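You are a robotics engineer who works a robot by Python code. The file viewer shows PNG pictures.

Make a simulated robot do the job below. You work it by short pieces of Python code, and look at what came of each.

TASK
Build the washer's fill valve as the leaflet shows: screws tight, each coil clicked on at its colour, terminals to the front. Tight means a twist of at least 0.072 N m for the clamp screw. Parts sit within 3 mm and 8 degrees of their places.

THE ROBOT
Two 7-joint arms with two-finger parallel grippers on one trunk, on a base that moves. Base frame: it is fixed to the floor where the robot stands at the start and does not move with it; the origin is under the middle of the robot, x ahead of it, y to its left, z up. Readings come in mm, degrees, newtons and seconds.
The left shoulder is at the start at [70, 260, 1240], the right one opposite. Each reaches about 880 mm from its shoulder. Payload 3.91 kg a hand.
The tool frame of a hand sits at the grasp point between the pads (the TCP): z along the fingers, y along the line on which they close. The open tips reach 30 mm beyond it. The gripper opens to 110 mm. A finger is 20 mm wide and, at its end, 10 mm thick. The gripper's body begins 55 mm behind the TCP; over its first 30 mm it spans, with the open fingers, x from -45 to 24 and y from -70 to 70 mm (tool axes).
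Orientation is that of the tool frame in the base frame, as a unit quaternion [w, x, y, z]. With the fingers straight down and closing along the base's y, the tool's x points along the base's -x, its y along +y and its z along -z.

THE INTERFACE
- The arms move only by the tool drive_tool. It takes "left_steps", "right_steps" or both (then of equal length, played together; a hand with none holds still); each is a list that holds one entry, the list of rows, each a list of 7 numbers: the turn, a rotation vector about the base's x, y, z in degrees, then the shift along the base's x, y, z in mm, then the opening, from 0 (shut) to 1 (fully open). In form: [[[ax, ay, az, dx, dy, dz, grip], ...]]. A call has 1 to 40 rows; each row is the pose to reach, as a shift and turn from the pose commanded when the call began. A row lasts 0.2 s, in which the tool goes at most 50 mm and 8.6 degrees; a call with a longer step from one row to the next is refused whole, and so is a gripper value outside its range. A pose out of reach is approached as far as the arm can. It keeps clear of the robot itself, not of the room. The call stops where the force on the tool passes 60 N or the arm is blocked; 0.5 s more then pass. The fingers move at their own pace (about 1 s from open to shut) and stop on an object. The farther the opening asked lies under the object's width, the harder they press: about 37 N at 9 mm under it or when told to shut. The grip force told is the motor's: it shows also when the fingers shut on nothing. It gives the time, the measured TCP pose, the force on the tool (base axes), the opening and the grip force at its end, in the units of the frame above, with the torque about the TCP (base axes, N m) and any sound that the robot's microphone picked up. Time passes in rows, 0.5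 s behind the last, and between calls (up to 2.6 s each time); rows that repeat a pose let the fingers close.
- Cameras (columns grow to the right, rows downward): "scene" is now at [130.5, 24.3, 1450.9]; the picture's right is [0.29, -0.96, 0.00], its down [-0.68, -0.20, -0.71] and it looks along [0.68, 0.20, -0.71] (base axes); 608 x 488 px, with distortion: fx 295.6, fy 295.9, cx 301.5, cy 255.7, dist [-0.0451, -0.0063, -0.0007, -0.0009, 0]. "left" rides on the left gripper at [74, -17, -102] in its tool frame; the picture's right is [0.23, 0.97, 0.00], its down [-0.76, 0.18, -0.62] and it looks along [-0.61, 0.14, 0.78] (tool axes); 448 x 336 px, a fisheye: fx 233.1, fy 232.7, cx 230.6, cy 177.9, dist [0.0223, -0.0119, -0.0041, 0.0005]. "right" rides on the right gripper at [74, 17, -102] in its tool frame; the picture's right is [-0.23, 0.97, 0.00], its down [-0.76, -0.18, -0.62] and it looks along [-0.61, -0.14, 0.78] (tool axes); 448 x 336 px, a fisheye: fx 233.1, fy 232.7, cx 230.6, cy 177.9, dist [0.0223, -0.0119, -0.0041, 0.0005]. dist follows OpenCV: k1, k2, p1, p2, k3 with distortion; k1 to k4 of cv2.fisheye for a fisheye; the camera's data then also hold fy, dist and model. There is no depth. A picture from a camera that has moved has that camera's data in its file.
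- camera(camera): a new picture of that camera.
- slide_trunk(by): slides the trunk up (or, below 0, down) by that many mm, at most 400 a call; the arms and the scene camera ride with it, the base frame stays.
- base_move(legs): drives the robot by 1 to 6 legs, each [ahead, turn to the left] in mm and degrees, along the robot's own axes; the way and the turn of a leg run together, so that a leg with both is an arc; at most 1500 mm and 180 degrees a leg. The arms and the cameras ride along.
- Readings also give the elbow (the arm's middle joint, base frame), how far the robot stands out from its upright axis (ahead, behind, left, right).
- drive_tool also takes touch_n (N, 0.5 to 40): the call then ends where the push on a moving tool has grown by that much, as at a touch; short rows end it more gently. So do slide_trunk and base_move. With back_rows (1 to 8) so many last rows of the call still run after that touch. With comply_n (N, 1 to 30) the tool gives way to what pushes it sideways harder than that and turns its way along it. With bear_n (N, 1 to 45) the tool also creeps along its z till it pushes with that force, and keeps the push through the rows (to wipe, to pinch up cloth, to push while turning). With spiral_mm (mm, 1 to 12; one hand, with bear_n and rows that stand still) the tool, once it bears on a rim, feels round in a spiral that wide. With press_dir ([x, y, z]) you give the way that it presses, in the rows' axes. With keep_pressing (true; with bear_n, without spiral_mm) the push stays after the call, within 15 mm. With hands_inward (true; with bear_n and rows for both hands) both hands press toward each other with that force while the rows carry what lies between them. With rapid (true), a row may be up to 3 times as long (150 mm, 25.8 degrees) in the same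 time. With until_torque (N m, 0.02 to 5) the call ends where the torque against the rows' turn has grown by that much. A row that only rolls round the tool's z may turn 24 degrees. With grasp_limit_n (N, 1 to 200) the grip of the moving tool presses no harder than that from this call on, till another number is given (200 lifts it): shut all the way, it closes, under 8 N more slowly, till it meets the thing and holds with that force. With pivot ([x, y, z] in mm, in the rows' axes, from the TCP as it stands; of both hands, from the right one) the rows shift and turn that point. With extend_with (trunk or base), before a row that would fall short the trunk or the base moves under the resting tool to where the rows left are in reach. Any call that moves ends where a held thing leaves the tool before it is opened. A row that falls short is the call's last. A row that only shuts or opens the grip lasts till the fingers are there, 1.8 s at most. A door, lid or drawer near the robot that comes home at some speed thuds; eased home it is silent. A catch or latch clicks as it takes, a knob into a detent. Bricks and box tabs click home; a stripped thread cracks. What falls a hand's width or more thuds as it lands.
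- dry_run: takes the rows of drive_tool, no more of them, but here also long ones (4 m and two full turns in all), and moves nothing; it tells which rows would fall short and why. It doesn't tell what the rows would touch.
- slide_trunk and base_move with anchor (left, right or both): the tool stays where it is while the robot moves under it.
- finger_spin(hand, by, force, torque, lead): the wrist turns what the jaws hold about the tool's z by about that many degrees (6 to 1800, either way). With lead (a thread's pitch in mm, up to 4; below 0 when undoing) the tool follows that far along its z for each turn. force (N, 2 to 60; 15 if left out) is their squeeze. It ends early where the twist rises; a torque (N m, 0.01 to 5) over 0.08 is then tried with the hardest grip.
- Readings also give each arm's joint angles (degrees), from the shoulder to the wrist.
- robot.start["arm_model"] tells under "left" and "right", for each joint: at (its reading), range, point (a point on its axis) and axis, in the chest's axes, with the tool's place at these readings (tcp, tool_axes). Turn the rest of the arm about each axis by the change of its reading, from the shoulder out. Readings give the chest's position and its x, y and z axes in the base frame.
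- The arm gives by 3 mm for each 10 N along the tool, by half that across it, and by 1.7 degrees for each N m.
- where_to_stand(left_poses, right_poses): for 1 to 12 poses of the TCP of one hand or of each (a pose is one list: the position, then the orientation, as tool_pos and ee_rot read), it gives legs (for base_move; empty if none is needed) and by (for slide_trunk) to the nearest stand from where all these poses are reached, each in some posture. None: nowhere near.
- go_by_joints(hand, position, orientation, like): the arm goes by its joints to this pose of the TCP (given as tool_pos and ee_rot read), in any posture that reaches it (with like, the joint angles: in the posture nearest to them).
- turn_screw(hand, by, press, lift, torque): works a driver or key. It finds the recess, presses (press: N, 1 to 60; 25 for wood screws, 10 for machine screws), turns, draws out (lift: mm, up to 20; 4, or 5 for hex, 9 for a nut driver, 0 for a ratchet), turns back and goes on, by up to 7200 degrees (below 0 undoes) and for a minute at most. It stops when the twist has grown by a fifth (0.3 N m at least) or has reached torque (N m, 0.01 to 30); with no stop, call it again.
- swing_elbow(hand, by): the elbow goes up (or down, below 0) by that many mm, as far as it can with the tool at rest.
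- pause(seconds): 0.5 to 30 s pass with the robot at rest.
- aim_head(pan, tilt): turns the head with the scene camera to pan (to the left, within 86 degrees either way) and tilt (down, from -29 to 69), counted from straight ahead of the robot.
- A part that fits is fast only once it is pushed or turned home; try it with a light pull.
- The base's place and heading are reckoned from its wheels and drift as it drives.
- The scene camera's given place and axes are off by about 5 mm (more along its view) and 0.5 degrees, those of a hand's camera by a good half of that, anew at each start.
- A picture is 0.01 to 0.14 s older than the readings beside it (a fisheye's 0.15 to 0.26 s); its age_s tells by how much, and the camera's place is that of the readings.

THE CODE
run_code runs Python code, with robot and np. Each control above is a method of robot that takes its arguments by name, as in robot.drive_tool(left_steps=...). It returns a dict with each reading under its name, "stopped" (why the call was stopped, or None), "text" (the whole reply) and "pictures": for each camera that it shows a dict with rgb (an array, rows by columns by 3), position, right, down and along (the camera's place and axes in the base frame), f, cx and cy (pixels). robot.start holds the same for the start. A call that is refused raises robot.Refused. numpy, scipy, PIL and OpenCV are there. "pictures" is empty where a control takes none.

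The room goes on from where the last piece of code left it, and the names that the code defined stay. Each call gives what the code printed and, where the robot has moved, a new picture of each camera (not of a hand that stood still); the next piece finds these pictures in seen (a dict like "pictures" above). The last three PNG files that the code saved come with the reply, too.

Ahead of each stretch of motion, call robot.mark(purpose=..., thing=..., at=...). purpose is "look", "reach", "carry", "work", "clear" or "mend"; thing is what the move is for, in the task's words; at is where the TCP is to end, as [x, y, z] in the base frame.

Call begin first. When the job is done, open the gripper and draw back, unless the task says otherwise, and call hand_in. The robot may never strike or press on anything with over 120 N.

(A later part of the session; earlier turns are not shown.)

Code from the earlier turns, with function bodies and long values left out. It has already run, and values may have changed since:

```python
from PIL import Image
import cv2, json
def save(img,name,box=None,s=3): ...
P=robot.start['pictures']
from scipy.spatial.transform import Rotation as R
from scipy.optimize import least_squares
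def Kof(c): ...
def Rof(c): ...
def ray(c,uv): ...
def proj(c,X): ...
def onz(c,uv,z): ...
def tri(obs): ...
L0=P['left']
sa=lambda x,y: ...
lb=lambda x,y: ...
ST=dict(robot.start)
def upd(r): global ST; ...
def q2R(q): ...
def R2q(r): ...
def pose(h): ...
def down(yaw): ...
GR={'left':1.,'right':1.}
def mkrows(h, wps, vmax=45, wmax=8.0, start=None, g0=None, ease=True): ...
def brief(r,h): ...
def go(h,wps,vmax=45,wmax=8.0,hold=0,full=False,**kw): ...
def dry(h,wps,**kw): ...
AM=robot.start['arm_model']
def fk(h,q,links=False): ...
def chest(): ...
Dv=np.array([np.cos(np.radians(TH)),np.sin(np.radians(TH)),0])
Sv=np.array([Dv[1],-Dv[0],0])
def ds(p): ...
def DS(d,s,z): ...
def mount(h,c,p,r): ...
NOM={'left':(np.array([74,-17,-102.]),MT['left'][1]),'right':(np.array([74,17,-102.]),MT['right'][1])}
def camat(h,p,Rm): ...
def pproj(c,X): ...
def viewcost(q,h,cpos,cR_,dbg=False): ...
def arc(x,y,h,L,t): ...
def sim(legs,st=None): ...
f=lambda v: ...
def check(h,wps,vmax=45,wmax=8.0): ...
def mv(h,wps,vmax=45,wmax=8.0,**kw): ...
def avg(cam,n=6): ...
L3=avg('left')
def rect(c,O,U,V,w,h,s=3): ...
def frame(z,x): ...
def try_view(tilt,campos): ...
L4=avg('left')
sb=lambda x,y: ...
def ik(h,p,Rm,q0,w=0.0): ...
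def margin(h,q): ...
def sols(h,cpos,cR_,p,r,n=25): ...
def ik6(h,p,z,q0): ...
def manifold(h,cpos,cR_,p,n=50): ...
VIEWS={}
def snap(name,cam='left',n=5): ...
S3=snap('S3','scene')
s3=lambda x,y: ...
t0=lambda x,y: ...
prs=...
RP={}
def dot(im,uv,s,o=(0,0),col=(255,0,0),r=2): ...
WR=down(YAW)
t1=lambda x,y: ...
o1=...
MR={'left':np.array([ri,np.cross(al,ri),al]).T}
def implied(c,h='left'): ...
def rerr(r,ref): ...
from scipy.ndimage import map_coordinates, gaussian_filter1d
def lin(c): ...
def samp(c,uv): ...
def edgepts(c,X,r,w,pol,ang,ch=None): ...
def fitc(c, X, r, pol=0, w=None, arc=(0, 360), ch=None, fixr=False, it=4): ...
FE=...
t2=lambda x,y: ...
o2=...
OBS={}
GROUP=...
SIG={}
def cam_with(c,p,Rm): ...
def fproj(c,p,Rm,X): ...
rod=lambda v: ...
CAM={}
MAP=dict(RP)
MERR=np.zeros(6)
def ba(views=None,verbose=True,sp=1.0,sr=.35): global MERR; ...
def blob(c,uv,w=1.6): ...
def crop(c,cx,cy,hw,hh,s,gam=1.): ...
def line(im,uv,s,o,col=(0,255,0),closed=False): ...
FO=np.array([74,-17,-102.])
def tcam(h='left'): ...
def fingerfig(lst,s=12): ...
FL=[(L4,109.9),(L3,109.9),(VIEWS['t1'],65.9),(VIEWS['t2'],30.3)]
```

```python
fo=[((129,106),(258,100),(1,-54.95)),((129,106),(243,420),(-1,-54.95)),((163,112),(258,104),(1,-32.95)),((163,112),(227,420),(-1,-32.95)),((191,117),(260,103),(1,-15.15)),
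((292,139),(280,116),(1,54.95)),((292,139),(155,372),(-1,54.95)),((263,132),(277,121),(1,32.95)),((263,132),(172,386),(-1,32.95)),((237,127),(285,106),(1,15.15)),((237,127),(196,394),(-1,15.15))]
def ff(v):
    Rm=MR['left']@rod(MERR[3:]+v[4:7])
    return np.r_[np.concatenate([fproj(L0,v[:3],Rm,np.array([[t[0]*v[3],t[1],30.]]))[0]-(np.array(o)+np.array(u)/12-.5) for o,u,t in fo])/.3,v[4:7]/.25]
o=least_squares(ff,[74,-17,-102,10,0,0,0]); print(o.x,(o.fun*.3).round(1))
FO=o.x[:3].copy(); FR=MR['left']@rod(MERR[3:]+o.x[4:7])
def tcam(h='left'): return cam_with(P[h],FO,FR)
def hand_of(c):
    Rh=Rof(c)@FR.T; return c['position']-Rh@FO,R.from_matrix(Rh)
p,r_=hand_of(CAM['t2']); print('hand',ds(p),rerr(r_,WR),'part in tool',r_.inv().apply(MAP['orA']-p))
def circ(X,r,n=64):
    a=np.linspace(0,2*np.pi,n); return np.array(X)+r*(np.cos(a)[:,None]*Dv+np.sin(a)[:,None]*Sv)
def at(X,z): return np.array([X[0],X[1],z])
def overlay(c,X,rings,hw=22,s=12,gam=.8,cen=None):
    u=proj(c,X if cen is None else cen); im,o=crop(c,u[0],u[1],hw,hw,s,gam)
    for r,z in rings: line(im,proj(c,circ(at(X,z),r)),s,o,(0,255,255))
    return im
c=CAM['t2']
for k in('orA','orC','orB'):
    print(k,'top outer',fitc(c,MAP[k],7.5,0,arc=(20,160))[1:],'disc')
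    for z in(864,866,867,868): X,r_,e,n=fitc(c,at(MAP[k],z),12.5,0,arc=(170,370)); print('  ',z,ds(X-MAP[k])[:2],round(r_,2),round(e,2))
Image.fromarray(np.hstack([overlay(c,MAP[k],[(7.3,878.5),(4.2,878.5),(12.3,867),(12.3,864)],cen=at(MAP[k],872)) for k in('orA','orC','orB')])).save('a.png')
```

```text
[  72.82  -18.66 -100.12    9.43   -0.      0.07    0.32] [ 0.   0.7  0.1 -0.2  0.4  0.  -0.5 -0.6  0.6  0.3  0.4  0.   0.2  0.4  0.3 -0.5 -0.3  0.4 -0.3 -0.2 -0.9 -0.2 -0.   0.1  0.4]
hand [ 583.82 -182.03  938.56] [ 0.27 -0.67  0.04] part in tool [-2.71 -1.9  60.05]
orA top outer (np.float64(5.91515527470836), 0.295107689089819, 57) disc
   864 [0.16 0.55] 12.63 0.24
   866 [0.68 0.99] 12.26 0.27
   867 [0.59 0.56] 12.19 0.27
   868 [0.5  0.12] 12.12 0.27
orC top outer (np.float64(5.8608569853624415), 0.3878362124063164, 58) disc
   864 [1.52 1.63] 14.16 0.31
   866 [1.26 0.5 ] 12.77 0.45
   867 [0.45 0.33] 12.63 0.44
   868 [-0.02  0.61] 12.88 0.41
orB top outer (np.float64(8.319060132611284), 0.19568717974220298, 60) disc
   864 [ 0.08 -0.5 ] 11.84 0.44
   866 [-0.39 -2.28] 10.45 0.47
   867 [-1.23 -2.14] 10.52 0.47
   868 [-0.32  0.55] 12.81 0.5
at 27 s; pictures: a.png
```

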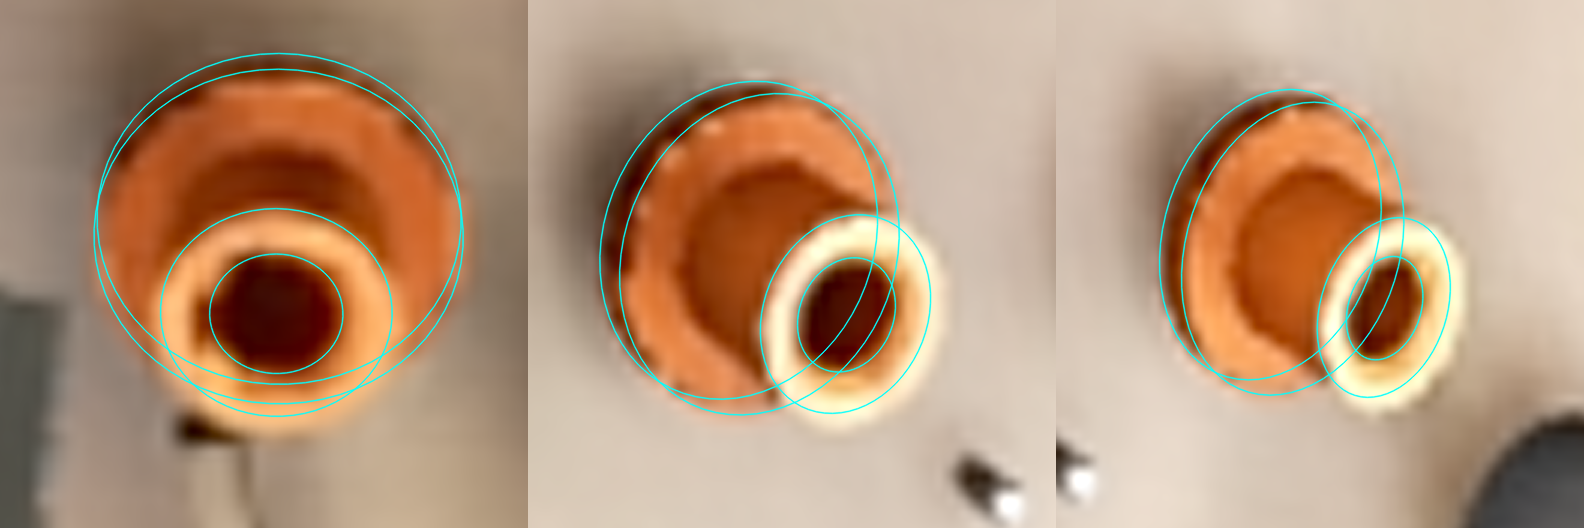

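```python
M0=np.r_[MR['left'].T@(FO-NOM['left'][0]),0,0,0.]
MROT=np.degrees(cv2.Rodrigues(MR['left'].T@FR)[0].ravel()); M0[3:]=MROT*.7
import inspect
def ba(views=None,verbose=True,sp=.7,sr=.25):
    global MERR
    views=views or sorted({v for v,k in OBS},key=list(VIEWS).index)
    ob={v:[k for (vv,k) in OBS if vv==v] for v in views}
    keys=sorted({k for v in views for k in ob[v]}); gs=sorted({GROUP.get(k,k) for k in keys})
    gi=np.array([gs.index(GROUP.get(k,k)) for k in keys]); nv,nk=len(views),len(keys)
    z0=np.array([np.mean([MAP[k][2] for k in keys if GROUP.get(k,k)==g]) for g in gs]); xy0=np.array([MAP[k][:2] for k in keys])
    x0=np.r_[M0,np.zeros(6*nv),xy0.ravel(),z0]
    base={v:(np.array(VIEWS[v]['position']),Rof(VIEWS[v])) for v in views}
    idx={v:[keys.index(k) for k in ob[v]] for v in views}; uv={v:np.array([OBS[v,k] for k in ob[v]]) for v in views}; sg={v:np.array([SIG.get((v,k),SIG.get(k,.15)) for k in ob[v]])[:,None] for v in views}
    def unpack(x):
        X=np.c_[x[6+6*nv:6+6*nv+2*nk].reshape(-1,2),x[6+6*nv+2*nk:][gi]]; C={}
        for i,v in enumerate(views):
            e=x[6+6*i:12+6*i]; p,Rm=base[v]; m=x[:6] if VIEWS[v]['cam']=='left' else np.zeros(6)
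            C[v]=(p+Rm@m[:3]+e[:3],rod(e[3:])@Rm@rod(m[3:]))
        return X,C
    pri=np.concatenate([[.5,.5,.5,.2,.2,.2]]+[[sp]*3+[sr]*3 if VIEWS[v]['cam']=='left' else [4.]*3+[.6]*3 for v in views])
    def f(x):
        X,C=unpack(x); res=[]
        for v in views:
            e=((fproj(VIEWS[v],*C[v],X[idx[v]])-uv[v])/sg[v]).ravel(); res.append(np.sign(e)*np.sqrt(2*4*(np.sqrt(1+e*e/4)-1)))
        return np.concatenate(res+[(x[:6+6*nv]-x0[:6+6*nv])/pri,(x[6+6*nv+2*nk:]-z0)/20,(x[6+6*nv:6+6*nv+2*nk]-xy0.ravel())/100])
    o=least_squares(f,x0,method='lm'); X,C=unpack(o.x); MERR=o.x[:6]
    for k,x in zip(keys,X): MAP[k]=x
    for i,v in enumerate(views):
        CAM[v]=cam_with(VIEWS[v],*C[v]); e=fproj(VIEWS[v],*C[v],X[idx[v]])-uv[v]
        if verbose: print(v,'dpos',ds(o.x[6+6*i:9+6*i]),'drot',ds(o.x[9+6*i:12+6*i]),'rms %.2f'%np.sqrt((e**2).mean()),[(k,round(float(a[0]),1),round(float(a[1]),1)) for k,a in zip(ob[v],e) if np.abs(a).max()>.5])
    if verbose: print('mount',MERR)
    return keys
ba(); print({k:ds(MAP[k]).round(1).tolist() for k in('orA','c1','h1')})
EST={'left':hand_of(CAM['t2']),'right':pose('right')}
def go(h,wps,vmax=45,wmax=8.0,hold=0,full=False,dry=False,**kw):
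    rows=mkrows(h,wps,vmax,wmax,start=EST[h]); rows+=[rows[-1]]*hold
    if dry:
        t=robot.dry_run(**{h+'_steps':[rows]})['text']
        if 'every row is in reach' not in t: print('NOT MOVED:',t); raise RuntimeError('reach')
    r=upd(robot.drive_tool(**{h+'_steps':[rows]},**kw)); GR[h]=rows[-1][6]
    p0,r0=EST[h]; pp=p0+rows[-1][3:6]; pr=R.from_rotvec(np.radians(rows[-1][:3]))*r0; pm,rm=pose(h)
    w=1. if (r['stopped'] or np.linalg.norm(pp-pm)>4) else (.4 if np.linalg.norm(rows[-1][3:6])>60 else .1)
    EST[h]=(pp+(pm-pp)*w,R.from_rotvec((rm*pr.inv()).as_rotvec()*w)*pr)
    print(h,'t=%.1f'%r['time'],'read',ds(pm),'est',ds(EST[h][0]),'rot',rerr(rm,WR).round(1),'F',ds(np.array(r[h+'_force'])).round(1),'T',r[h+'_ft_torque'],'open',r[h+'_opening'],'gf',r[h+'_grip_force'],'stop:',r['stopped'])
    ex=[l for l in r['text'].split('\n') if not l.startswith(('time','left_','right_','trunk travel','robot x','stands out','chest','head pan','left joints allow','right joints allow'))]
    if ex: print('   ',' | '.join(ex))
    if full: print(r['text'])
    return r
def op(mm): return float(np.clip(mm/110,0,1))
X=MAP['orA']; tg=X+[0,0,24.7]
robot.mark(purpose='reach',thing='diaphragm',at=list(tg))
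r=go('left',[(tg+[0,0,15],WR,op(26)),(tg,WR,op(26)),(tg,WR,op(26)),(tg,WR,0)],vmax=15,grasp_limit_n=15)
c=snap('t3'); im,o=crop(c,235,135,50,45,10,.7); Image.fromarray(im).save('a.png')
```

```text
t0 dpos [-0.24  0.04  0.12] drot [-0.06 -0.03  0.13] rms 0.08 []
t1 dpos [-0.44  0.16 -0.4 ] drot [-0.12 -0.38 -0.12] rms 0.17 [('c1', -0.2, 0.8)]
t2 dpos [ 0.69 -0.21  0.29] drot [0.08 0.2  0.01] rms 0.09 []
mount [-1.88 -0.57  1.94 -0.09 -0.13  0.04]
{'orA': [579.7, -178.6, 876.6], 'c1': [511.2, -190.9, 862.5], 'h1': [702.0, -162.2, 863.8]}
left t=28.6 read [ 579.25 -179.08  900.  ] est [ 579.65 -178.62  901.16] rot [-0.2  0.3 -0.1] F [-0.1  0.9  0.7] T [0.0, 0.0, 0.01] open 22.9 gf 13.3 stop: None
at 29 s; pictures: scene, left, a.png
```

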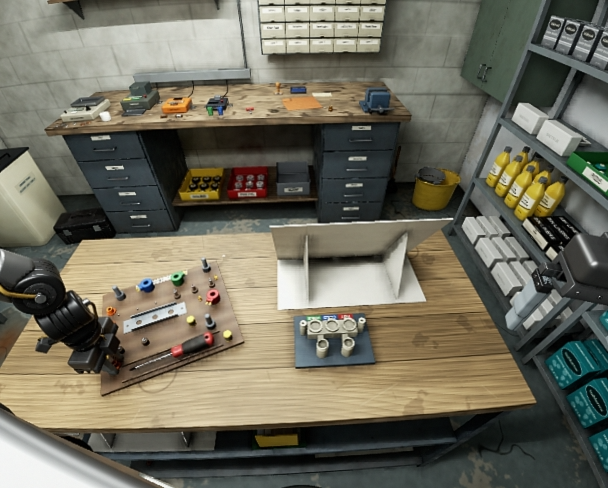

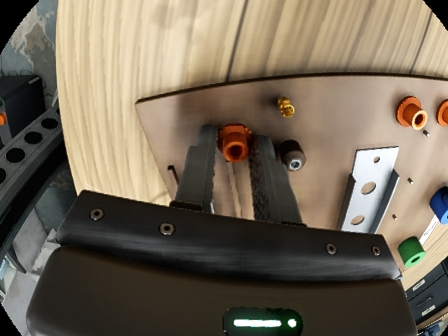

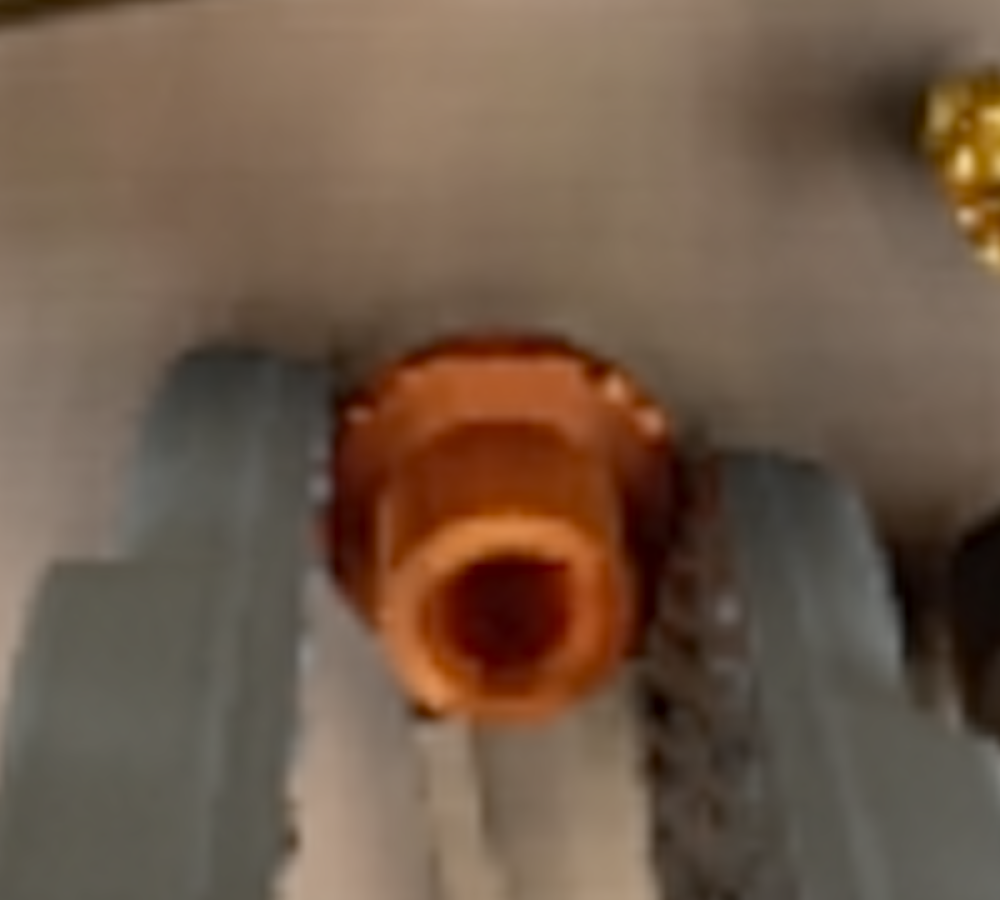

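```python
def precam(c):
    Rm=Rof(c); return cam_with(c,c['position']+Rm@MERR[:3],Rm@rod(MERR[3:]))
GONE=set()
def measure(vn,keys,c=None,show=True):
    c=c or precam(VIEWS[vn]); out=[]
    for k in keys:
        u=proj(c,MAP[k])
        if not(6<u[0]<441 and 6<u[1]<330): continue
        if k.startswith('pg'): OBS[vn,k]=blob(c,u); out.append((k,(OBS[vn,k]-u).round(1).tolist())); continue
        try:
            fe=FE[k]; X,rr,e,n=fitc(c,MAP[k],fe[0],fe[1],**(fe[2] if len(fe)>2 else {}))
        except Exception as ex: out.append((k,'fail')); continue
        good=abs(rr-fe[0])<.6 and e<.45 and n>35
        if good: OBS[vn,k]=proj(c,X)
        else: OBS.pop((vn,k),None)
        out.append((k,(proj(c,X)-u).round(1).tolist(),round(float(rr),2),round(e,2),n,'' if good else 'BAD'))
    if show:
        for x in out: print('  ',*x)
FE.update({'orA':(4.3,1),'orB':(4.3,1),'orC':(4.3,1),'h1':(7.3,1),'h2':(7.3,1),'h3':(7.3,1),'sh1':(2.95,1),'sh2':(2.95,1),'blue':(7,1),'green':(7,1)})
measure('t3',['orC','h1','h2','sh1','pg1','pg2','pg3'])
OBS['t3','c1']=np.array([135.3,103.0]); print(proj(precam(VIEWS['t3']),MAP['c1']))
ba()
c=CAM['t3']; p,r_=hand_of(c); print('hand',ds(p),rerr(r_,WR))
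X,rr,e,n=fitc(c,MAP['orA'],4.3,1); print(ds(X),ds(MAP['orA']),rr,e, r_.inv().apply(X-p))
r=robot.camera(camera='left')
im,o=crop(c,235,135,50,45,10,.7)
for y in(-11.45,11.45): line(im,proj(tcam(),[[10,y,0],[10,y,30],[-10,y,30],[-10,y,0]]),10,o)
for rr,dz in[(12.5,-14.3),(12.5,-10.8),(7.5,1.5),(4.3,0)]: line(im,proj(c,circ(X+[0,0,dz],rr)),10,o,(0,255,255))
Image.fromarray(im).save('a.png')
```

```text
orC [-0.5, 0.1] 4.14 0.53 28 BAD
   h1 [2.7, 1.7] 7.59 0.19 60 
   h2 [2.4, 1.5] 7.5 0.19 59 
   sh1 [3.2, 1.7] 3.04 0.14 60 
   pg1 [2.8, 1.8]
   pg2 [2.5, 1.3]
   pg3 [2.2, 1.5]
[133.19 102.88]
t0 dpos [-0.11 -0.01 -0.03] drot [-0.02  0.03  0.13] rms 0.09 []
t1 dpos [-0.37  0.12 -0.12] drot [-0.12 -0.27 -0.12] rms 0.16 [('c1', -0.2, 0.7)]
t2 dpos [ 1.03 -0.28  0.73] drot [0.06 0.32 0.02] rms 0.13 [('c1', -0.0, -0.5)]
t3 dpos [-0.56  0.16 -0.59] drot [-0.04 -0.25 -0.02] rms 0.08 []
mount [-1.88 -0.57  1.94 -0.12 -0.12  0.07]
hand [ 578.92 -178.29  898.89] [-0.46 -0.03  0.07]
[ 579.88 -178.29  877.94] [ 580.39 -178.9   877.94] 4.356342895308063 0.2853998666443836 [ 0.16  0.98 20.95]
at 29 s; pictures: a.png
```

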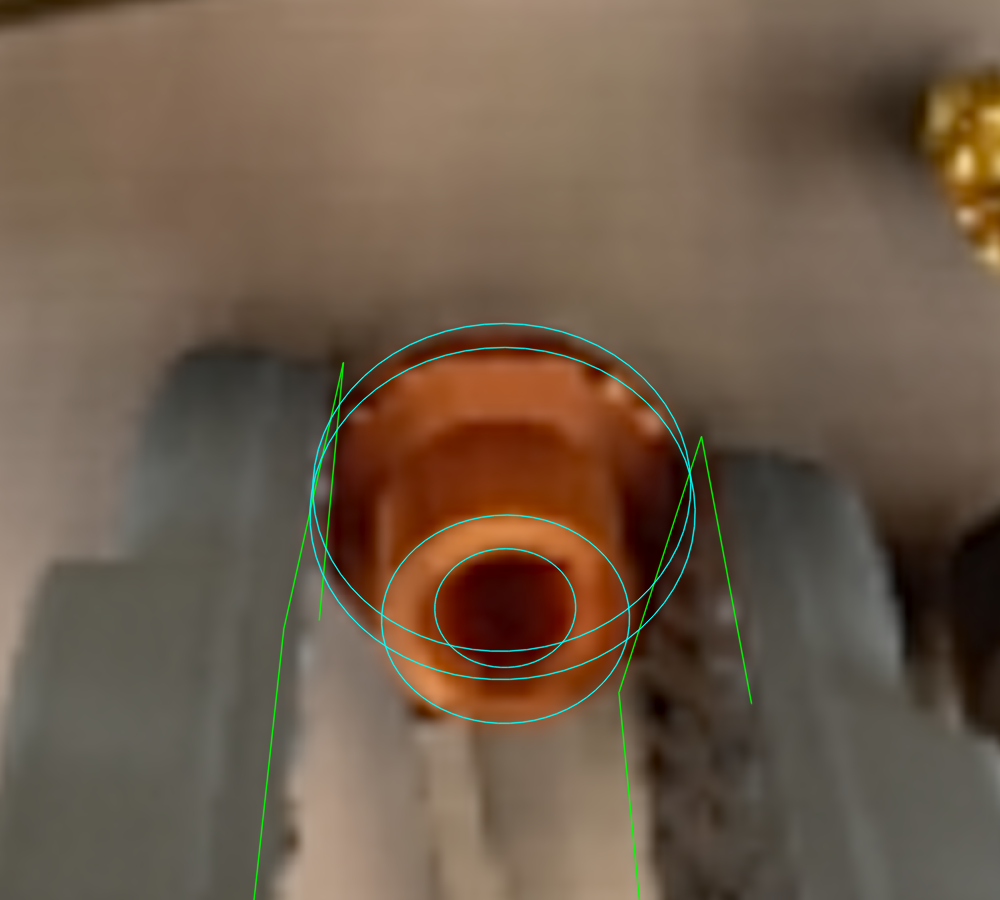

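```python
from scipy.ndimage import gaussian_filter, binary_erosion, binary_closing, binary_dilation
from scipy.sparse import lil_matrix
ZT=856.
TRAYC=np.array([[511,-191],[799,-306],[927,10],[638,126]],float)
def gridXY(box,res):
    d,s=np.meshgrid(np.arange(box[0],box[1],res),np.arange(box[2],box[3],res),indexing='ij'); return d,s
def fpj(c,X): return fproj(c,c['position'],Rof(c),X)
def woodmask(c):
    if 'wood' not in c:
        im=cv2.GaussianBlur(lin(c).astype(np.float32),(0,0),1.); r,g,b=im[...,0],im[...,1],im[...,2]
        m=(r>70)&((g-b)/(r+1)>.085)&((r-g)/(r+1)<.24)&((r-g)/(r+1)>.02)&((g-b)>(r-g)*.9)
        m=binary_erosion(binary_closing(m,iterations=2),iterations=3); c['wood']=m
    return c['wood']
def worldmask(d,s,c):
    m=(d>440)&(d<1040)&(s>-480)&(s<790)
    pts=np.stack([d,s],-1); ins=np.ones(d.shape,bool)
    for a,b in zip(TRAYC,np.roll(TRAYC,-1,0)):
        t=(b-a)/np.linalg.norm(b-a); n=np.array([-t[1],t[0]]); n*=np.sign((TRAYC.mean(0)-a)@n); ins&=((pts-a)@n>-14)
    m&=~ins; m&=~((d>545)&(d<960)&(s>245)&(s<470)); m&=~((d>715)&(s>195)&(s<680))
    return m
def ortho(c,box,res,z):
    d,s=gridXY(box,res); X=d[...,None]*Dv+s[...,None]*Sv+[0,0,z]
    uv=fpj(c,X.reshape(-1,3)).reshape(*d.shape,2).astype(np.float32)
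    g=cv2.remap(np.log(lin(c).mean(2).astype(np.float32)+8),uv[...,0],uv[...,1],cv2.INTER_CUBIC)
    m=cv2.remap(woodmask(c).astype(np.uint8),uv[...,0],uv[...,1],cv2.INTER_NEAREST)>0
    v=X-c['position']; dist=np.linalg.norm(v,axis=2); px=dist/c['f']/np.sqrt(np.abs(v[...,2])/dist)
    return g,m&worldmask(d,s,c)&(px<2.3),px
def pmatch(ci,cj,z,res=.6,ps=36):
    pc=ds(cj['position']); h=pc[2]-z; box=(max(440,pc[0]-1.6*h),min(1040,pc[0]+1.6*h),max(-480,pc[1]-1.6*h),min(790,pc[1]+1.6*h))
    gi,mi,pi=ortho(ci,box,res,z); gj,mj,pj=ortho(cj,box,res,z); m=mi&mj
    if m.sum()<2000: return None
    sg=max(np.median(pi[m]),np.median(pj[m]))*.8/res
    def bp(g):
        f=lambda s:cv2.GaussianBlur((g*m).astype(np.float32),(0,0),s)/(cv2.GaussianBlur(m.astype(np.float32),(0,0),s)+1e-6); return f(sg)-f(sg*3.5)
    a,b=bp(gi),bp(gj); ad,as_=np.gradient(a); mm=binary_erosion(m,iterations=3); out=[]
    yy,xx=np.mgrid[:ps,:ps]
    for i in range(5,a.shape[0]-ps-5,ps):
        for j in range(5,a.shape[1]-ps-5,ps):
            k=mm[i:i+ps,j:j+ps]
            if k.mean()<.75: continue
            A=a[i:i+ps,j:j+ps][k]; J=np.c_[ad[i:i+ps,j:j+ps][k],as_[i:i+ps,j:j+ps][k]]; H=J.T@J; t=np.zeros(2)
            for it in range(8):
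                B=map_coordinates(b,[yy[k]+i+t[0],xx[k]+j+t[1]],order=1,mode='nearest'); gn=A.std()/(B.std()+1e-9); e=(B-B.mean())*gn-(A-A.mean())
                t-=np.linalg.solve(H+np.eye(2)*H.trace()*.01,J.T@e)
            ncc=np.corrcoef(A,B)[0,1]
            if ncc<.8 or np.abs(t).max()>5: continue
            w,V=np.linalg.eigh(H); pxm=max(pi[i+ps//2,j+ps//2],pj[i+ps//2,j+ps//2]); s1=pxm*(.10+.6*(1-ncc)); ratio=w[0]/w[1]
            Lm=np.array([V[:,1]/s1,V[:,0]/s1*(np.sqrt(ratio)*.7 if ratio>.12 else 0)])
            d0,s0=box[0]+(i+ps/2)*res,box[2]+(j+ps/2)*res
            out.append((fpj(ci,DS(d0,s0,z)[None])[0],fpj(cj,DS(d0+t[0]*res,s0+t[1]*res,z)[None])[0],Lm@np.array([Dv,Sv])))
    if not out: return None
    ui,uj,Ls=map(np.array,zip(*out))
    return ray(ci,ui)@Rof(ci),ray(cj,uj)@Rof(cj),Ls
PM={}
def hit(p,Rm,n,z):
    d=n@Rm.T; return p+d*((z-p[2])/d[:,2])[:,None]
rob=lambda e:np.sign(e)*np.sqrt(8*(np.sqrt(1+e*e/4)-1))
def ba(views=None,verbose=True,sp=.7,sr=.25):
    global MERR,ZT
    views=views or [v for v in VIEWS if any(vv==v for vv,k in OBS)]
    ob={v:[k for (vv,k) in OBS if vv==v] for v in views}
    keys=sorted({k for v in views for k in ob[v]}); gs=sorted({GROUP.get(k,k) for k in keys})
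    gi=np.array([gs.index(GROUP.get(k,k)) for k in keys]); nv,nk=len(views),len(keys)
    z0=np.array([np.mean([MAP[k][2] for k in keys if GROUP.get(k,k)==g]) for g in gs]); xy0=np.array([MAP[k][:2] for k in keys])
    x0=np.r_[M0,np.zeros(6*nv),xy0.ravel(),z0,ZT]
    base={v:(np.array(VIEWS[v]['position']),Rof(VIEWS[v])) for v in views}
    idx={v:[keys.index(k) for k in ob[v]] for v in views}; uv={v:np.array([OBS[v,k] for k in ob[v]]).reshape(-1,2) for v in views}; sg={v:np.array([SIG.get((v,k),SIG.get(k,.15)) for k in ob[v]]).reshape(-1,1) for v in views}
    pm={k:m for k,m in PM.items() if m is not None and k[0] in views and k[1] in views}
    def unpack(x):
        X=np.c_[x[6+6*nv:6+6*nv+2*nk].reshape(-1,2),x[6+6*nv+2*nk:-1][gi]]; C={}
        for i,v in enumerate(views):
            e=x[6+6*i:12+6*i]; p,Rm=base[v]; m=x[:6] if VIEWS[v]['cam']=='left' else np.zeros(6)
            C[v]=(p+Rm@m[:3]+e[:3],rod(e[3:])@Rm@rod(m[3:]))
        return X,C
    pri=np.concatenate([[.5,.5,.5,.2,.2,.2]]+[[sp]*3+[sr]*3 if VIEWS[v]['cam']=='left' else [4.]*3+[.6]*3 for v in views])
    def pres(C,z,k):
        ni,nj,Ls=pm[k]; return np.einsum('nij,nj->ni',Ls,hit(*C[k[0]],ni,z)-hit(*C[k[1]],nj,z))
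    def f(x):
        X,C=unpack(x); res=[]
        for v in views:
            if idx[v]: res.append(rob(((fproj(VIEWS[v],*C[v],X[idx[v]])-uv[v])/sg[v]).ravel()))
        for k in pm: res.append(rob(pres(C,x[-1],k).ravel()))
        return np.concatenate(res+[(x[:6+6*nv]-x0[:6+6*nv])/pri,(x[6+6*nv+2*nk:]-x0[6+6*nv+2*nk:])/20,(x[6+6*nv:6+6*nv+2*nk]-xy0.ravel())/100])
    o=least_squares(f,x0,method='lm',max_nfev=25*len(x0)); X,C=unpack(o.x); MERR=o.x[:6]; ZT=o.x[-1]
    for k,x in zip(keys,X): MAP[k]=x
    for i,v in enumerate(views):
        CAM[v]=cam_with(VIEWS[v],*C[v]); e=fproj(VIEWS[v],*C[v],X[idx[v]])-uv[v] if idx[v] else np.zeros((1,2))
        if verbose: print(v,'dpos',ds(o.x[6+6*i:9+6*i]),'drot',ds(o.x[9+6*i:12+6*i]),'rms %.2f'%np.sqrt((e**2).mean()),[(k,round(float(a[0]),1),round(float(a[1]),1)) for k,a in zip(ob[v],e) if np.abs(a).max()>.5])
    if verbose: print('mount',MERR,'ZT %.2f'%ZT,{k[0]+'-'+k[1]:(len(pm[k][0]),round(float(np.sqrt((pres(C,ZT,k)[:,0]**2).mean())),2)) for k in pm})
    return keys
import itertools,time
for rep in range(2):
    t_=time.time()
    for a,b in itertools.combinations(['t0','t1','t2','t3'],2): PM[a,b]=pmatch(CAM[a],CAM[b],ZT)
    ba(); print(time.time()-t_)
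for v in('t0','t1','t2','t3'): p,r_=hand_of(CAM[v]); print(v,'hand',ds(p),rerr(r_,WR),'read',ds(VIEWS[v]['tcp']))
print({k:ds(MAP[k]).round(1).tolist() for k in MAP if k in GROUP})
X,rr,e,n=fitc(CAM['t3'],MAP['orA'],4.3,1); print(r_.inv().apply(X-p))
Image.fromarray(np.hstack([VIEWS[v]['rgb']*(.4+.6*woodmask(CAM[v])[...,None]) for v in('t0','t1','t3')]).astype(np.uint8)).save('a.png')
```

```text
t0 dpos [-0.17 -0.05 -0.02] drot [-0.05  0.03  0.11] rms 0.08 []
t1 dpos [-0.51  0.25 -0.42] drot [-0.12 -0.2  -0.08] rms 0.15 [('c1', -0.5, 0.5)]
t2 dpos [ 1.79 -0.54  1.37] drot [0.03 0.09 0.  ] rms 0.20 [('c1', 0.4, -0.9)]
t3 dpos [-1.12  0.34 -0.93] drot [ 0.1  -0.01 -0.01] rms 0.11 []
mount [-1.89 -0.57  1.93 -0.08 -0.06  0.1 ] ZT 854.26 {'t0-t1': (22, 0.28), 't0-t2': (15, 0.15), 't0-t3': (13, 0.37), 't1-t2': (27, 0.23), 't1-t3': (23, 0.32), 't2-t3': (19, 0.42)}
7.42043137550354
t0 dpos [-0.16 -0.04 -0.02] drot [-0.05  0.03  0.11] rms 0.08 []
t1 dpos [-0.51  0.23 -0.42] drot [-0.12 -0.2  -0.07] rms 0.15 [('c1', -0.5, 0.5)]
t2 dpos [ 1.8  -0.53  1.37] drot [0.03 0.09 0.01] rms 0.20 [('c1', 0.4, -0.9)]
t3 dpos [-1.13  0.35 -0.93] drot [ 0.1  -0.01 -0.01] rms 0.11 []
mount [-1.89 -0.57  1.93 -0.08 -0.06  0.1 ] ZT 854.27 {'t0-t1': (23, 0.29), 't0-t2': (21, 0.24), 't0-t3': (13, 0.35), 't1-t2': (33, 0.17), 't1-t3': (24, 0.3), 't2-t3': (25, 0.3)}
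7.026071071624756
t0 hand [ 545.46 -129.02 1201.28] [-0.29 -0.3   1.26] read [ 545.51 -128.32 1199.4 ]
t1 hand [ 610.13 -186.48 1020.46] [-0.26 -0.16  0.4 ] read [ 609.75 -185.77 1020.5 ]
t2 hand [ 583.27 -181.17  937.53] [ 0.29 -0.6  -0.08] read [ 582.58 -182.97  935.9 ]
t3 hand [ 578.88 -178.47  898.4 ] [-0.26  0.27  0.09] read [ 579.25 -179.08  900.  ]
{'orA': [580.7, -179.0, 878.0], 'orC': [696.7, -236.9, 878.0], 'orB': [740.0, -253.0, 878.0], 'tube1': [789.2, -243.6, 911.8], 'tube2': [887.2, -12.6, 911.8], 'tube3': [684.6, 37.3, 911.8], 'scr1': [619.2, -182.7, 879.6], 'scr2': [641.5, -126.0, 882.4], 'h1': [702.7, -162.7, 865.3], 'h2': [717.7, -123.0, 865.3], 'h3': [732.8, -83.7, 865.3], 'sh1': [691.8, -191.0, 865.3], 'sh2': [743.3, -55.7, 865.3], 'blue': [820.6, -171.8, 890.7], 'green': [840.7, -88.6, 890.7], 'yel1': [692.8, -15.6, 887.6], 'yel2': [645.5, 86.6, 887.6], 'c1': [512.1, -191.2, 862.4], 'c2': [801.2, -305.9, 862.4], 'pg1': [728.0, -228.3, 868.8], 'pg2': [746.5, -181.2, 868.8], 'pg3': [765.0, -134.4, 868.8]}
[ 0.47  0.89 20.43]
at 29 s; pictures: a.png
```

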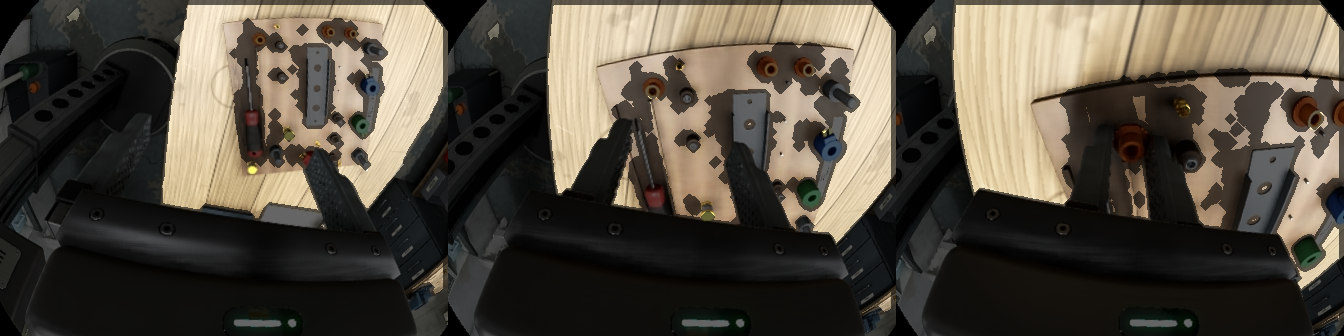

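```python
def loc(vn,refs,keys,sp=1.2,sr=.12,verbose=True,reps=2):
    c0=precam(VIEWS[vn]); c=c0; p0,R0_=c0['position'],Rof(c0)
    for rep in range(reps):
        measure(vn,keys,c,show=False)
        ks=[k for k in keys if (vn,k) in OBS]; X=np.array([MAP[k] for k in ks]).reshape(-1,3); uv=np.array([OBS[vn,k] for k in ks]).reshape(-1,2); sg=np.array([SIG.get(k,.15) for k in ks]).reshape(-1,1)
        ms=[]
        for v in refs:
            m=pmatch(CAM[v],c,ZT); PM[v,vn]=m
            if m is not None: ms.append((hit(CAM[v]['position'],Rof(CAM[v]),m[0],ZT),m[1],m[2]))
        def f(e):
            p,Rm=p0+e[:3],rod(e[3:])@R0_
            res=[e[:3]/sp,e[3:]/sr]+([rob(((fproj(c0,p,Rm,X)-uv)/sg).ravel())] if ks else [])
            return np.concatenate(res+[rob(np.einsum('nij,nj->ni',Ls,A-hit(p,Rm,n,ZT)).ravel()) for A,n,Ls in ms])
        o=least_squares(f,np.zeros(6),method='lm'); e=o.x; c=cam_with(VIEWS[vn],p0+e[:3],rod(e[3:])@R0_)
    CAM[vn]=c; p,r_=hand_of(c); cov=np.linalg.inv(o.jac.T@o.jac)
    if verbose:
        print(vn,'dpos',ds(e[:3]),'drot',ds(e[3:]),'sd',np.sqrt(np.diag(cov))[:3],'patches',[len(m[0]) for m in ms],'res',{k:(proj(c,MAP[k])-OBS[vn,k]).round(1).tolist() for k in ks})
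        print('   hand',ds(p),rerr(r_,WR),'est was',ds(EST['left'][0]),'read',ds(VIEWS[vn]['tcp']))
    EST['left']=(p,r_); return c
EST['left']=hand_of(CAM['t3']); p,r_=EST['left']
tg=at(X,X[2]+25.5)
robot.mark(purpose='mend',thing='diaphragm',at=list(tg))
r=go('left',[(p,r_,op(29)),(tg,WR,op(29)),(tg,WR,op(29)),(tg,WR,0)],vmax=15)
snap('t4'); c=loc('t4',['t2','t3'],['orC','h1','h2','sh1','pg1','pg2','pg3'])
p,r_=EST['left']; X,rr,e,n=fitc(c,MAP['orA'],4.3,1); print(ds(X),rr,e,r_.inv().apply(X-p))
im,o=crop(c,235,135,50,45,10,.7); Image.fromarray(im).save('a.png')
```

```text
left t=31.2 read [ 580.04 -177.64  906.6 ] est [ 579.89 -178.73  903.78] rot [ 0.3 -0.   0. ] F [ 0.7  0.5 -0.1] T [0.03, 0.0, 0.0] open 13.6 gf 14.5 stop: None
t4 dpos [-0.5  -0.16 -2.81] drot [-0.04 -0.05 -0.07] sd [0.09 0.1  0.04] patches [28, 25] res {'orC': [-0.1, -0.0], 'h1': [0.1, -0.0], 'h2': [-0.2, 0.2], 'sh1': [-0.1, -0.1], 'pg1': [0.3, 0.0], 'pg2': [0.0, 0.4], 'pg3': [0.2, -0.5]}
   hand [ 581.07 -179.15  904.43] [ 0.29 -0.29  0.06] est was [ 579.89 -178.73  903.78] read [ 580.04 -177.64  906.6 ]
[ 581.97 -179.1   877.97] 4.201330040300236 0.29405833126412495 [-0.19  1.03 26.46]
at 31 s; pictures: scene, left, a.png
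```

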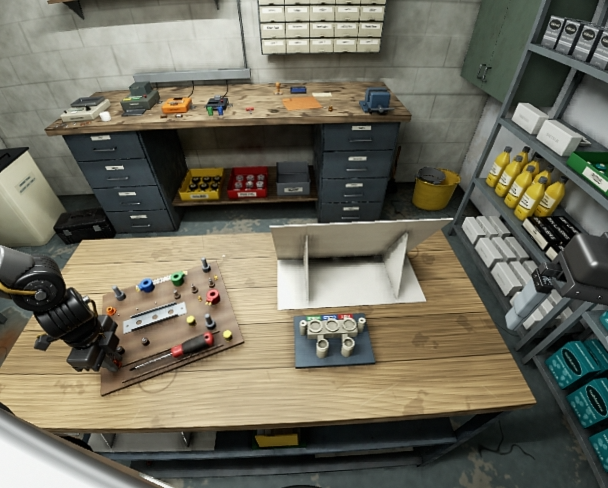

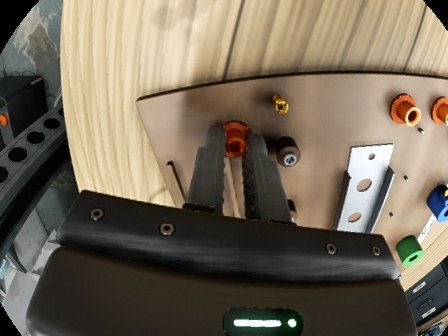

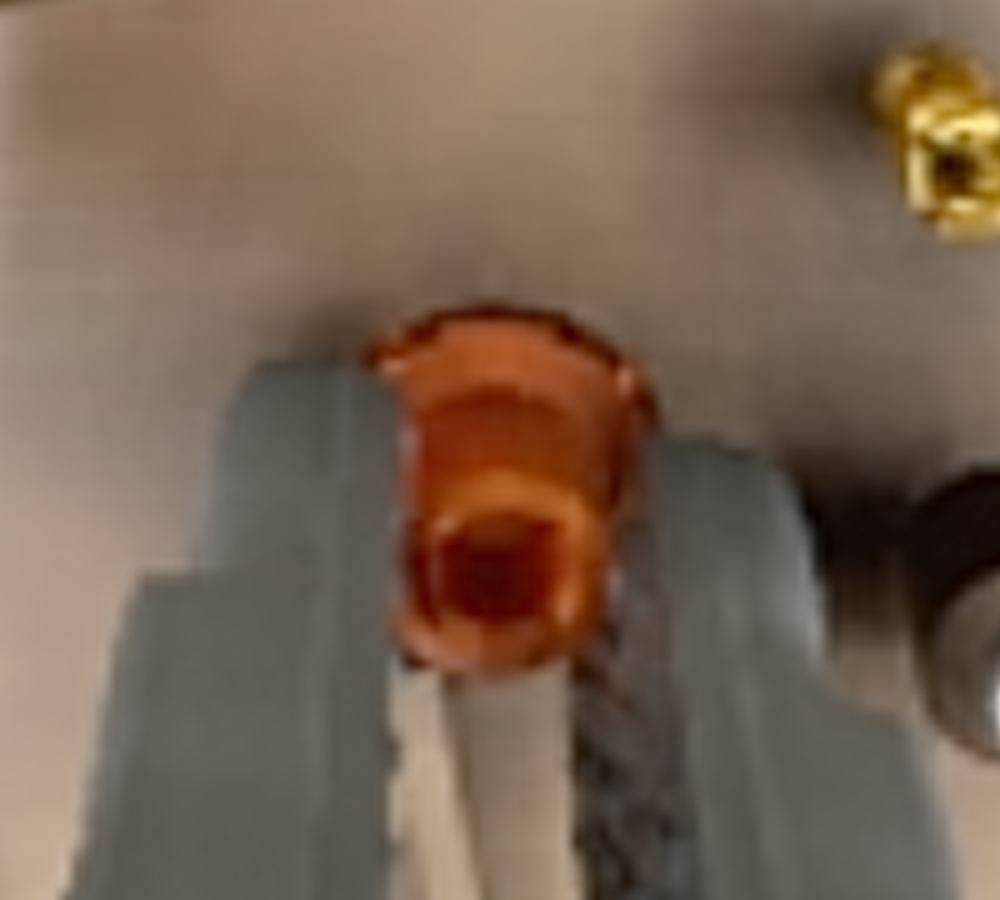

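```python
HELD=r_.inv().apply(X-p); GONE.add('orA')
for n,uv,z in[('ch1',(315,327),903),('ch2',(332,326),903),('ch3',(349,325),903)]: print(n,ds(onz(S3,uv,z)))
p=EST['left'][0]; tg=DS(648,310,1015)
robot.mark(purpose='carry',thing='diaphragm',at=list(DS(648,392,940)))
r=go('left',[(p+[0,0,45],WR,0),(DS(590,-120,1000),WR,0),(tg,WR,0)],dry=True); print(ST['left_joint angles'])
c=snap('v0'); im,o=crop(c,240,110,110,100,6,1); Image.fromarray(im).save('a.png'); print(o)
```

```text
ch1 [648.76 308.48 903.  ]
ch2 [649.75 351.41 903.  ]
ch3 [650.68 394.63 903.  ]
NOT MOVED: left hand would fall short: row 9, 10, 11, 12, 13, 14 (row 9: joint 1, 2 at its end (1 is at the shoulder); short by 45.0 mm and 0.0 degrees; another posture of the arm reaches the last pose; with extend_with the robot looks for a place from which the rows are in reach)
Traceback (most recent call last):
  File "code32", line 6, in <module>
    r=go('left',[(p+[0,0,45],WR,0),(DS(590,-120,1000),WR,0),(tg,WR,0)],dry=True); print(ST['left_joint angles'])
  File "code28", line 40, in go
    if 'every row is in reach' not in t: print('NOT MOVED:',t); raise RuntimeError('reach')
                                                                ^^^^^^^^^^^^^^^^^^^^^^^^^^^
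RuntimeError: reach
at 31 s; pictures: scene
```

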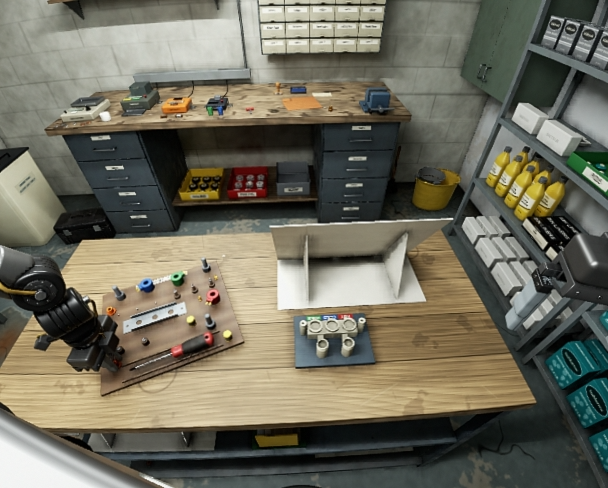

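```python
cp,cR=chest(); print(ST['left_joint angles'],ds(cp))
np.set_printoptions(precision=0)
for tz in(1340,1425):
  for n,p in[('valve',DS(650,395,935)),('valveHi',DS(650,310,1010)),('orA',DS(581,-179,904)),('orB',DS(740,-253,904)),('tube2',DS(887,-12,930)),('mid',DS(640,60,1000))]:
    for m in manifold('left',at(cp,tz),cR,p,n=45): print(tz,n,*m)
np.set_printoptions(precision=2)
```

```text
[-63.0, 109.2, 6.0, 111.8, -32.1, -10.2, 47.8] [ 123.44  238.5  1341.1 ]
1340 valve [ 76.  -1. -93.  62. -81. -11.] 3 -171 [ 608.  170. 1244.]
1340 valve [  33.  -11.  -33.   77.   24. -112.] 3 -30 [ 454.  174. 1045.]
1340 valve [  38.   -9.  -44.   72.   53. -115.] 0 -11 [ 477.  174. 1061.]
1340 valve [  31.  -14.  -23.   78.    1. -111.] 4 -45 [ 440.  182. 1041.]
1340 valve [  86.   -3. -116.   68.  -64.    5.] 20 177 [ 612.  184. 1299.]
1340 valve [  33.  -22.    2.   72.  -53. -115.] 0 -80 [ 431.  220. 1061.]
1340 valveHi [ 85.  14. -95.  90. -84.  -5.] 0 175 [ 647.   78. 1306.]
1340 valveHi [  99.   10. -119.   94.  -62.    7.] 22 168 [ 643.   99. 1381.]
1340 orA [ -3.  79. -22. 109. -70. -19.] 14 -126 [ 418. -325. 1252.]
1340 orA [ 20.  83. -52. 109. -62. -16.] 22 -129 [ 435. -324. 1283.]
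1340 orA [ 53.  85. -89. 110. -57. -15.] 27 -130 [ 447. -320. 1300.]
1340 orA [  75.   84. -114.  110.  -54.  -14.] 30 -131 [ 454. -317. 1311.]
1340 orA [  94.   82. -137.  110.  -50.  -13.] 10 -132 [ 464. -313. 1323.]
1340 orA [-66. 104.  15. 111. -39. -11.] 0 -135 [ 492. -295. 1354.]
1340 orA [-66. 127. -14. 112.  -5.  -8.] 0 -146 [ 578. -203. 1404.]
1340 orA [101.  31. 145. 112.  29. -10.] 2 -157 [ 640.  -80. 1375.]
1340 orA [ 86.  16. 126. 110.  58. -15.] 21 -166 [ 651.    7. 1295.]
1340 orA [ 70.   9. 107. 107.  83. -23.] 1 -172 [ 627.   47. 1204.]
1340 orB [ 52.  68. -67.  58. -72.  -5.] 12 -96 [ 519. -259. 1245.]
1340 orB [  70.   69. -100.   63.  -61.    6.] 23 -105 [ 531. -258. 1279.]
1340 orB [ 38.  63. -36.  53. -82. -20.] 2 -87 [ 510. -251. 1209.]
1340 orB [  94.   64. -146.   69.  -40.   18.] 1 -122 [ 556. -239. 1327.]
1340 orB [  31.   34.   13.   52.   84. -110.] 0 95 [ 519. -128. 1088.]
1340 orB [  34.   30.   66.   52.  -84. -110.] 0 -35 [ 521. -125. 1088.]
1340 orB [  24.   30.   24.   65.   55. -108.] 7 69 [ 488. -122. 1058.]
1340 orB [  22.   27.   33.   71.   30. -106.] 9 51 [ 476. -112. 1045.]
1340 orB [  29.   24.   60.   67.  -50. -108.] 7 -6 [ 497.  -99. 1055.]
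1340 orB [  25.   23.   50.   72.  -18. -106.] 9 17 [ 480.  -96. 1041.]
1340 orB [ 89.  32. 135.  67.  47.  15.] 12 176 [ 638.  -89. 1313.]
1340 orB [ 76.  25. 110.  59.  71.  -4.] 13 157 [ 635.  -59. 1248.]
1340 tube2 [ 54.  23.  14.  31. -54. -87.] 28 -46 [ 605.  -36. 1161.]
1340 tube2 [ 71.  26. -23.   2. -62. -55.] 0 -59 [ 642.  -23. 1252.]
1340 tube2 [  86.   27. -142.   37.  -47.   37.] 5 -136 [ 649.  -19. 1289.]
1340 tube2 [ 46.  16.  16.  49.  -7. -97.] 18 -3 [ 577.   -1. 1111.]
1340 tube2 [ 82.  17. 137.  27.  58.  34.] 10 128 [ 647.    3. 1267.]
1340 tube2 [ 56.  13.  11.  32.  54. -88.] 27 51 [ 608.   37. 1160.]
1340 tube2 [  74.   16. -140.    2.  -62.   51.] 0 -116 [ 631.   47. 1214.]
1340 mid [ 80.  52. -92. 118. -84. -10.] 0 -174 [ 604. -168. 1296.]
1340 mid [  97.   49. -119.  119.  -67.   -7.] 17 -176 [ 614. -153. 1359.]
1340 mid [ 112.   40. -145.  120.  -47.   -4.] 2 -179 [ 622. -110. 1427.]
1340 mid [-63. 147.  22. 120. -34.  -3.] 0 179 [ 624.  -71. 1460.]
1340 mid [113. -11. 147. 120.  35.  -3.] 0 167 [ 593.  184. 1460.]
1340 mid [100. -23. 124. 119.  60.  -5.] 0 163 [ 571.  248. 1387.]
1425 valve [ 29. -13. -19.  65. -14. -97.] 10 -56 [ 434.  173. 1119.]
1425 valve [ 48.  -8. -33.  41. -80. -71.] 4 -127 [ 529.  177. 1194.]
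1425 valve [ 29. -14. -27.  65.  18. -97.] 9 -31 [ 431.  179. 1120.]
1425 valve [ 62.  -4. -79.  44. -77. -28.] 7 -151 [ 570.  181. 1254.]
1425 valve [  70.   -5. -104.   50.  -68.   -7.] 16 -165 [ 584.  190. 1292.]
1425 valve [ 33. -18. -31.  56.  55. -94.] 5 1 [ 435.  208. 1140.]
1425 valve [  80.   -9. -131.   58.  -50.   11.] 14 176 [ 588.  212. 1340.]
1425 valveHi [ 73.  13. -91.  80. -82. -15.] 2 -175 [ 631.   81. 1314.]
1425 valveHi [  93.    6. -130.   87.  -51.    4.] 17 169 [ 638.  125. 1422.]
1425 orA [ 17.  75. -57.  97. -53. -19.] 31 -119 [ 441. -306. 1311.]
1425 orA [  1.  70. -31.  96. -62. -23.] 22 -115 [ 415. -306. 1279.]
1425 orA [ 35.  76. -80.  98. -47. -17.] 37 -123 [ 460. -302. 1330.]
1425 orA [  81.   70. -144.   99.  -28.  -11.] 3 -133 [ 519. -271. 1377.]
1425 orA [  -4.   23.   13.   92.   83. -114.] 1 75 [ 331. -131. 1079.]
1425 orA [ 82.  26. 147.  99.  37. -14.] 0 -168 [ 642.  -48. 1356.]
1425 orA [   2.    3.   50.  100.    2. -104.] 11 34 [ 320.  -16. 1049.]
1425 orA [ 70.  13. 127.  96.  60. -22.] 20 -180 [ 627.   22. 1285.]
1425 orA [  24.    1.   90.   92.  -83. -114.] 1 -11 [ 430.   27. 1079.]
1425 orB [ 51.  59. -82.  44. -58.   5.] 26 -94 [ 540. -220. 1290.]
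1425 orB [  63.   60. -112.   50.  -45.   15.] 35 -109 [ 554. -218. 1318.]
1425 orB [ 43.  57. -57.  39. -66.  -8.] 18 -82 [ 531. -216. 1269.]
1425 orB [  75.   57. -141.   56.  -28.   23.] 6 -126 [ 572. -206. 1343.]
1425 orB [ 25.  42.  23.  37. -68. -65.] 16 -43 [ 494. -187. 1192.]
1425 orB [ 70.  32. 133.  46.  55.   8.] 14 158 [ 613.  -99. 1298.]
1425 orB [ 22.  24.  44.  59.   1. -91.] 24 31 [ 472.  -98. 1121.]
1425 orB [ 29.  23.  39.  51.  43. -87.] 28 69 [ 503.  -82. 1138.]
1425 tube2 [ 60.  22.   2.   5. -22. -65.] 3 -19 [ 622.  -13. 1274.]
1425 tube2 [ 51.  16.  15.  25.   6. -77.] 23 9 [ 593.    7. 1219.]
1425 mid [ 60.  50. -80. 108. -83. -21.] 1 -164 [ 584. -164. 1299.]
1425 mid [  84.   48. -117.  110.  -61.  -14.] 23 -169 [ 617. -143. 1381.]
1425 mid [  99.   38. -146.  111.  -40.  -10.] 1 -175 [ 639.  -89. 1447.]
1425 mid [ 98. -13. 143. 112.  39.  -9.] 4 161 [ 605.  201. 1450.]
at 31 s; pictures: none, as the robot has not moved
```

```python
def ikw(h,p,r,q0,w=.3):
    cp,cR=chest(); lo,hi=np.array(AM[h]['range']).T; q0=np.array(q0,float); pp=cR.T@(p-cp); Rm=cR.T@r.as_matrix()
    def f(q):
        a,b=fk(h,q); return np.r_[a-pp,cv2.Rodrigues(b@Rm.T)[0].ravel()*300,(q-q0)*.01*w]
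    o=least_squares(f,np.clip(q0,lo+.1,hi-.1),bounds=(lo,hi)); return o.x,np.linalg.norm(o.fun[:6])
p=EST['left'][0]; up=at(p,1040)+Sv*30; tg=DS(648,300,1025)
qa,e=ikw('left',up,WR,ST['left_joint angles']); qb,e2=ikw('left',tg,WR,[99,10,-119,94,-62,7,100]); print(qa,e,qb,e2)
for t in np.linspace(0,1,9):
    a,b,pt=fk('left',qa+(qb-qa)*t,True); print(ds(cR@a+cp).round(),'tilt',round(np.degrees(np.arccos(-(cR@b)[2,2]))),'elbow',ds(cR@pt[3]+cp).round())
qc,e=ikw('left',up,WR,[95,85,-120,120,-60,-10,50]); print(qc,e)
for t in np.linspace(0,1,9):
    a,b,pt=fk('left',qa+(qc-qa)*t,True); print(ds(cR@a+cp).round(),'tilt',round(np.degrees(np.arccos(-(cR@b)[2,2]))))
```

```text
[-21.02 104.56  -3.09 126.71 -62.14  -3.16  57.3 ] 8.792362402778563e-05 [ 100.49   12.04 -118.84   97.11  -62.41    7.    103.22] 6.609324612325661e-06
code34:10: RuntimeWarning: invalid value encountered in arccos
  a,b,pt=fk('left',qa+(qb-qa)*t,True); print(ds(cR@a+cp).round(),'tilt',round(np.degrees(np.arccos(-(cR@b)[2,2]))),'elbow',ds(cR@pt[3]+cp).round())
Traceback (most recent call last):
  File "code34", line 10, in <module>
    a,b,pt=fk('left',qa+(qb-qa)*t,True); print(ds(cR@a+cp).round(),'tilt',round(np.degrees(np.arccos(-(cR@b)[2,2]))),'elbow',ds(cR@pt[3]+cp).round())
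                                                                          ~~~~~^^^^^^^^^^^^^^^^^^^^^^^^^^^^^^^^^^^^^
ValueError: cannot convert float NaN to integer
at 31 s; pictures: none, as the robot has not moved
```

```python
def jpath(h,qa,qb,n=9):
    cp,cR=chest()
    for t in np.linspace(0,1,n):
        a,b,pt=fk(h,qa+(qb-qa)*t,True); print(ds(cR@a+cp).round(),'tilt',round(np.degrees(np.arccos(np.clip(-(cR@b)[2,2],-1,1)))),'elbow',ds(cR@pt[3]+cp).round())
jpath('left',qa,qb)
qc,e=ikw('left',DS(600,-60,1040),WR,[95,75,-120,120,-60,-10,50]); print(qc,e); jpath('left',qa,qc)
```

```text
[ 581. -149. 1040.] tilt 0 elbow [ 453. -311. 1417.]
[ 566. -129.  997.] tilt 10 elbow [ 426. -332. 1349.]
[561. -67. 955.] tilt 21 elbow [ 431. -324. 1274.]
[563.  22. 931.] tilt 31 elbow [ 465. -286. 1212.]
[565. 119. 928.] tilt 37 elbow [ 520. -225. 1180.]
[565. 202. 941.] tilt 37 elbow [ 579. -149. 1186.]
[570. 261. 960.] tilt 31 elbow [ 628.  -66. 1230.]
[595. 292. 984.] tilt 18 elbow [ 652.   15. 1304.]
[ 648.  300. 1025.] tilt 0 elbow [ 643.   88. 1395.]
[ 114.09   70.5  -130.41  129.56  -71.43   -4.9    74.51] 8.557219314981752e-05
[ 581. -149. 1040.] tilt 0 elbow [ 453. -311. 1417.]
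[ 565. -155. 1030.] tilt 3 elbow [ 428. -327. 1397.]
[ 553. -143. 1015.] tilt 6 elbow [ 416. -335. 1368.]
[ 548. -118. 1001.] tilt 10 elbow [ 420. -335. 1340.]
[548. -89. 993.] tilt 13 elbow [ 436. -327. 1319.]
[554. -62. 993.] tilt 13 elbow [ 461. -314. 1311.]
[ 565.  -46. 1000.] tilt 11 elbow [ 488. -297. 1319.]
[ 581.  -44. 1015.] tilt 7 elbow [ 511. -281. 1344.]
[ 600.  -60. 1040.] tilt 0 elbow [ 524. -267. 1383.]
at 31 s; pictures: none, as the robot has not moved
```

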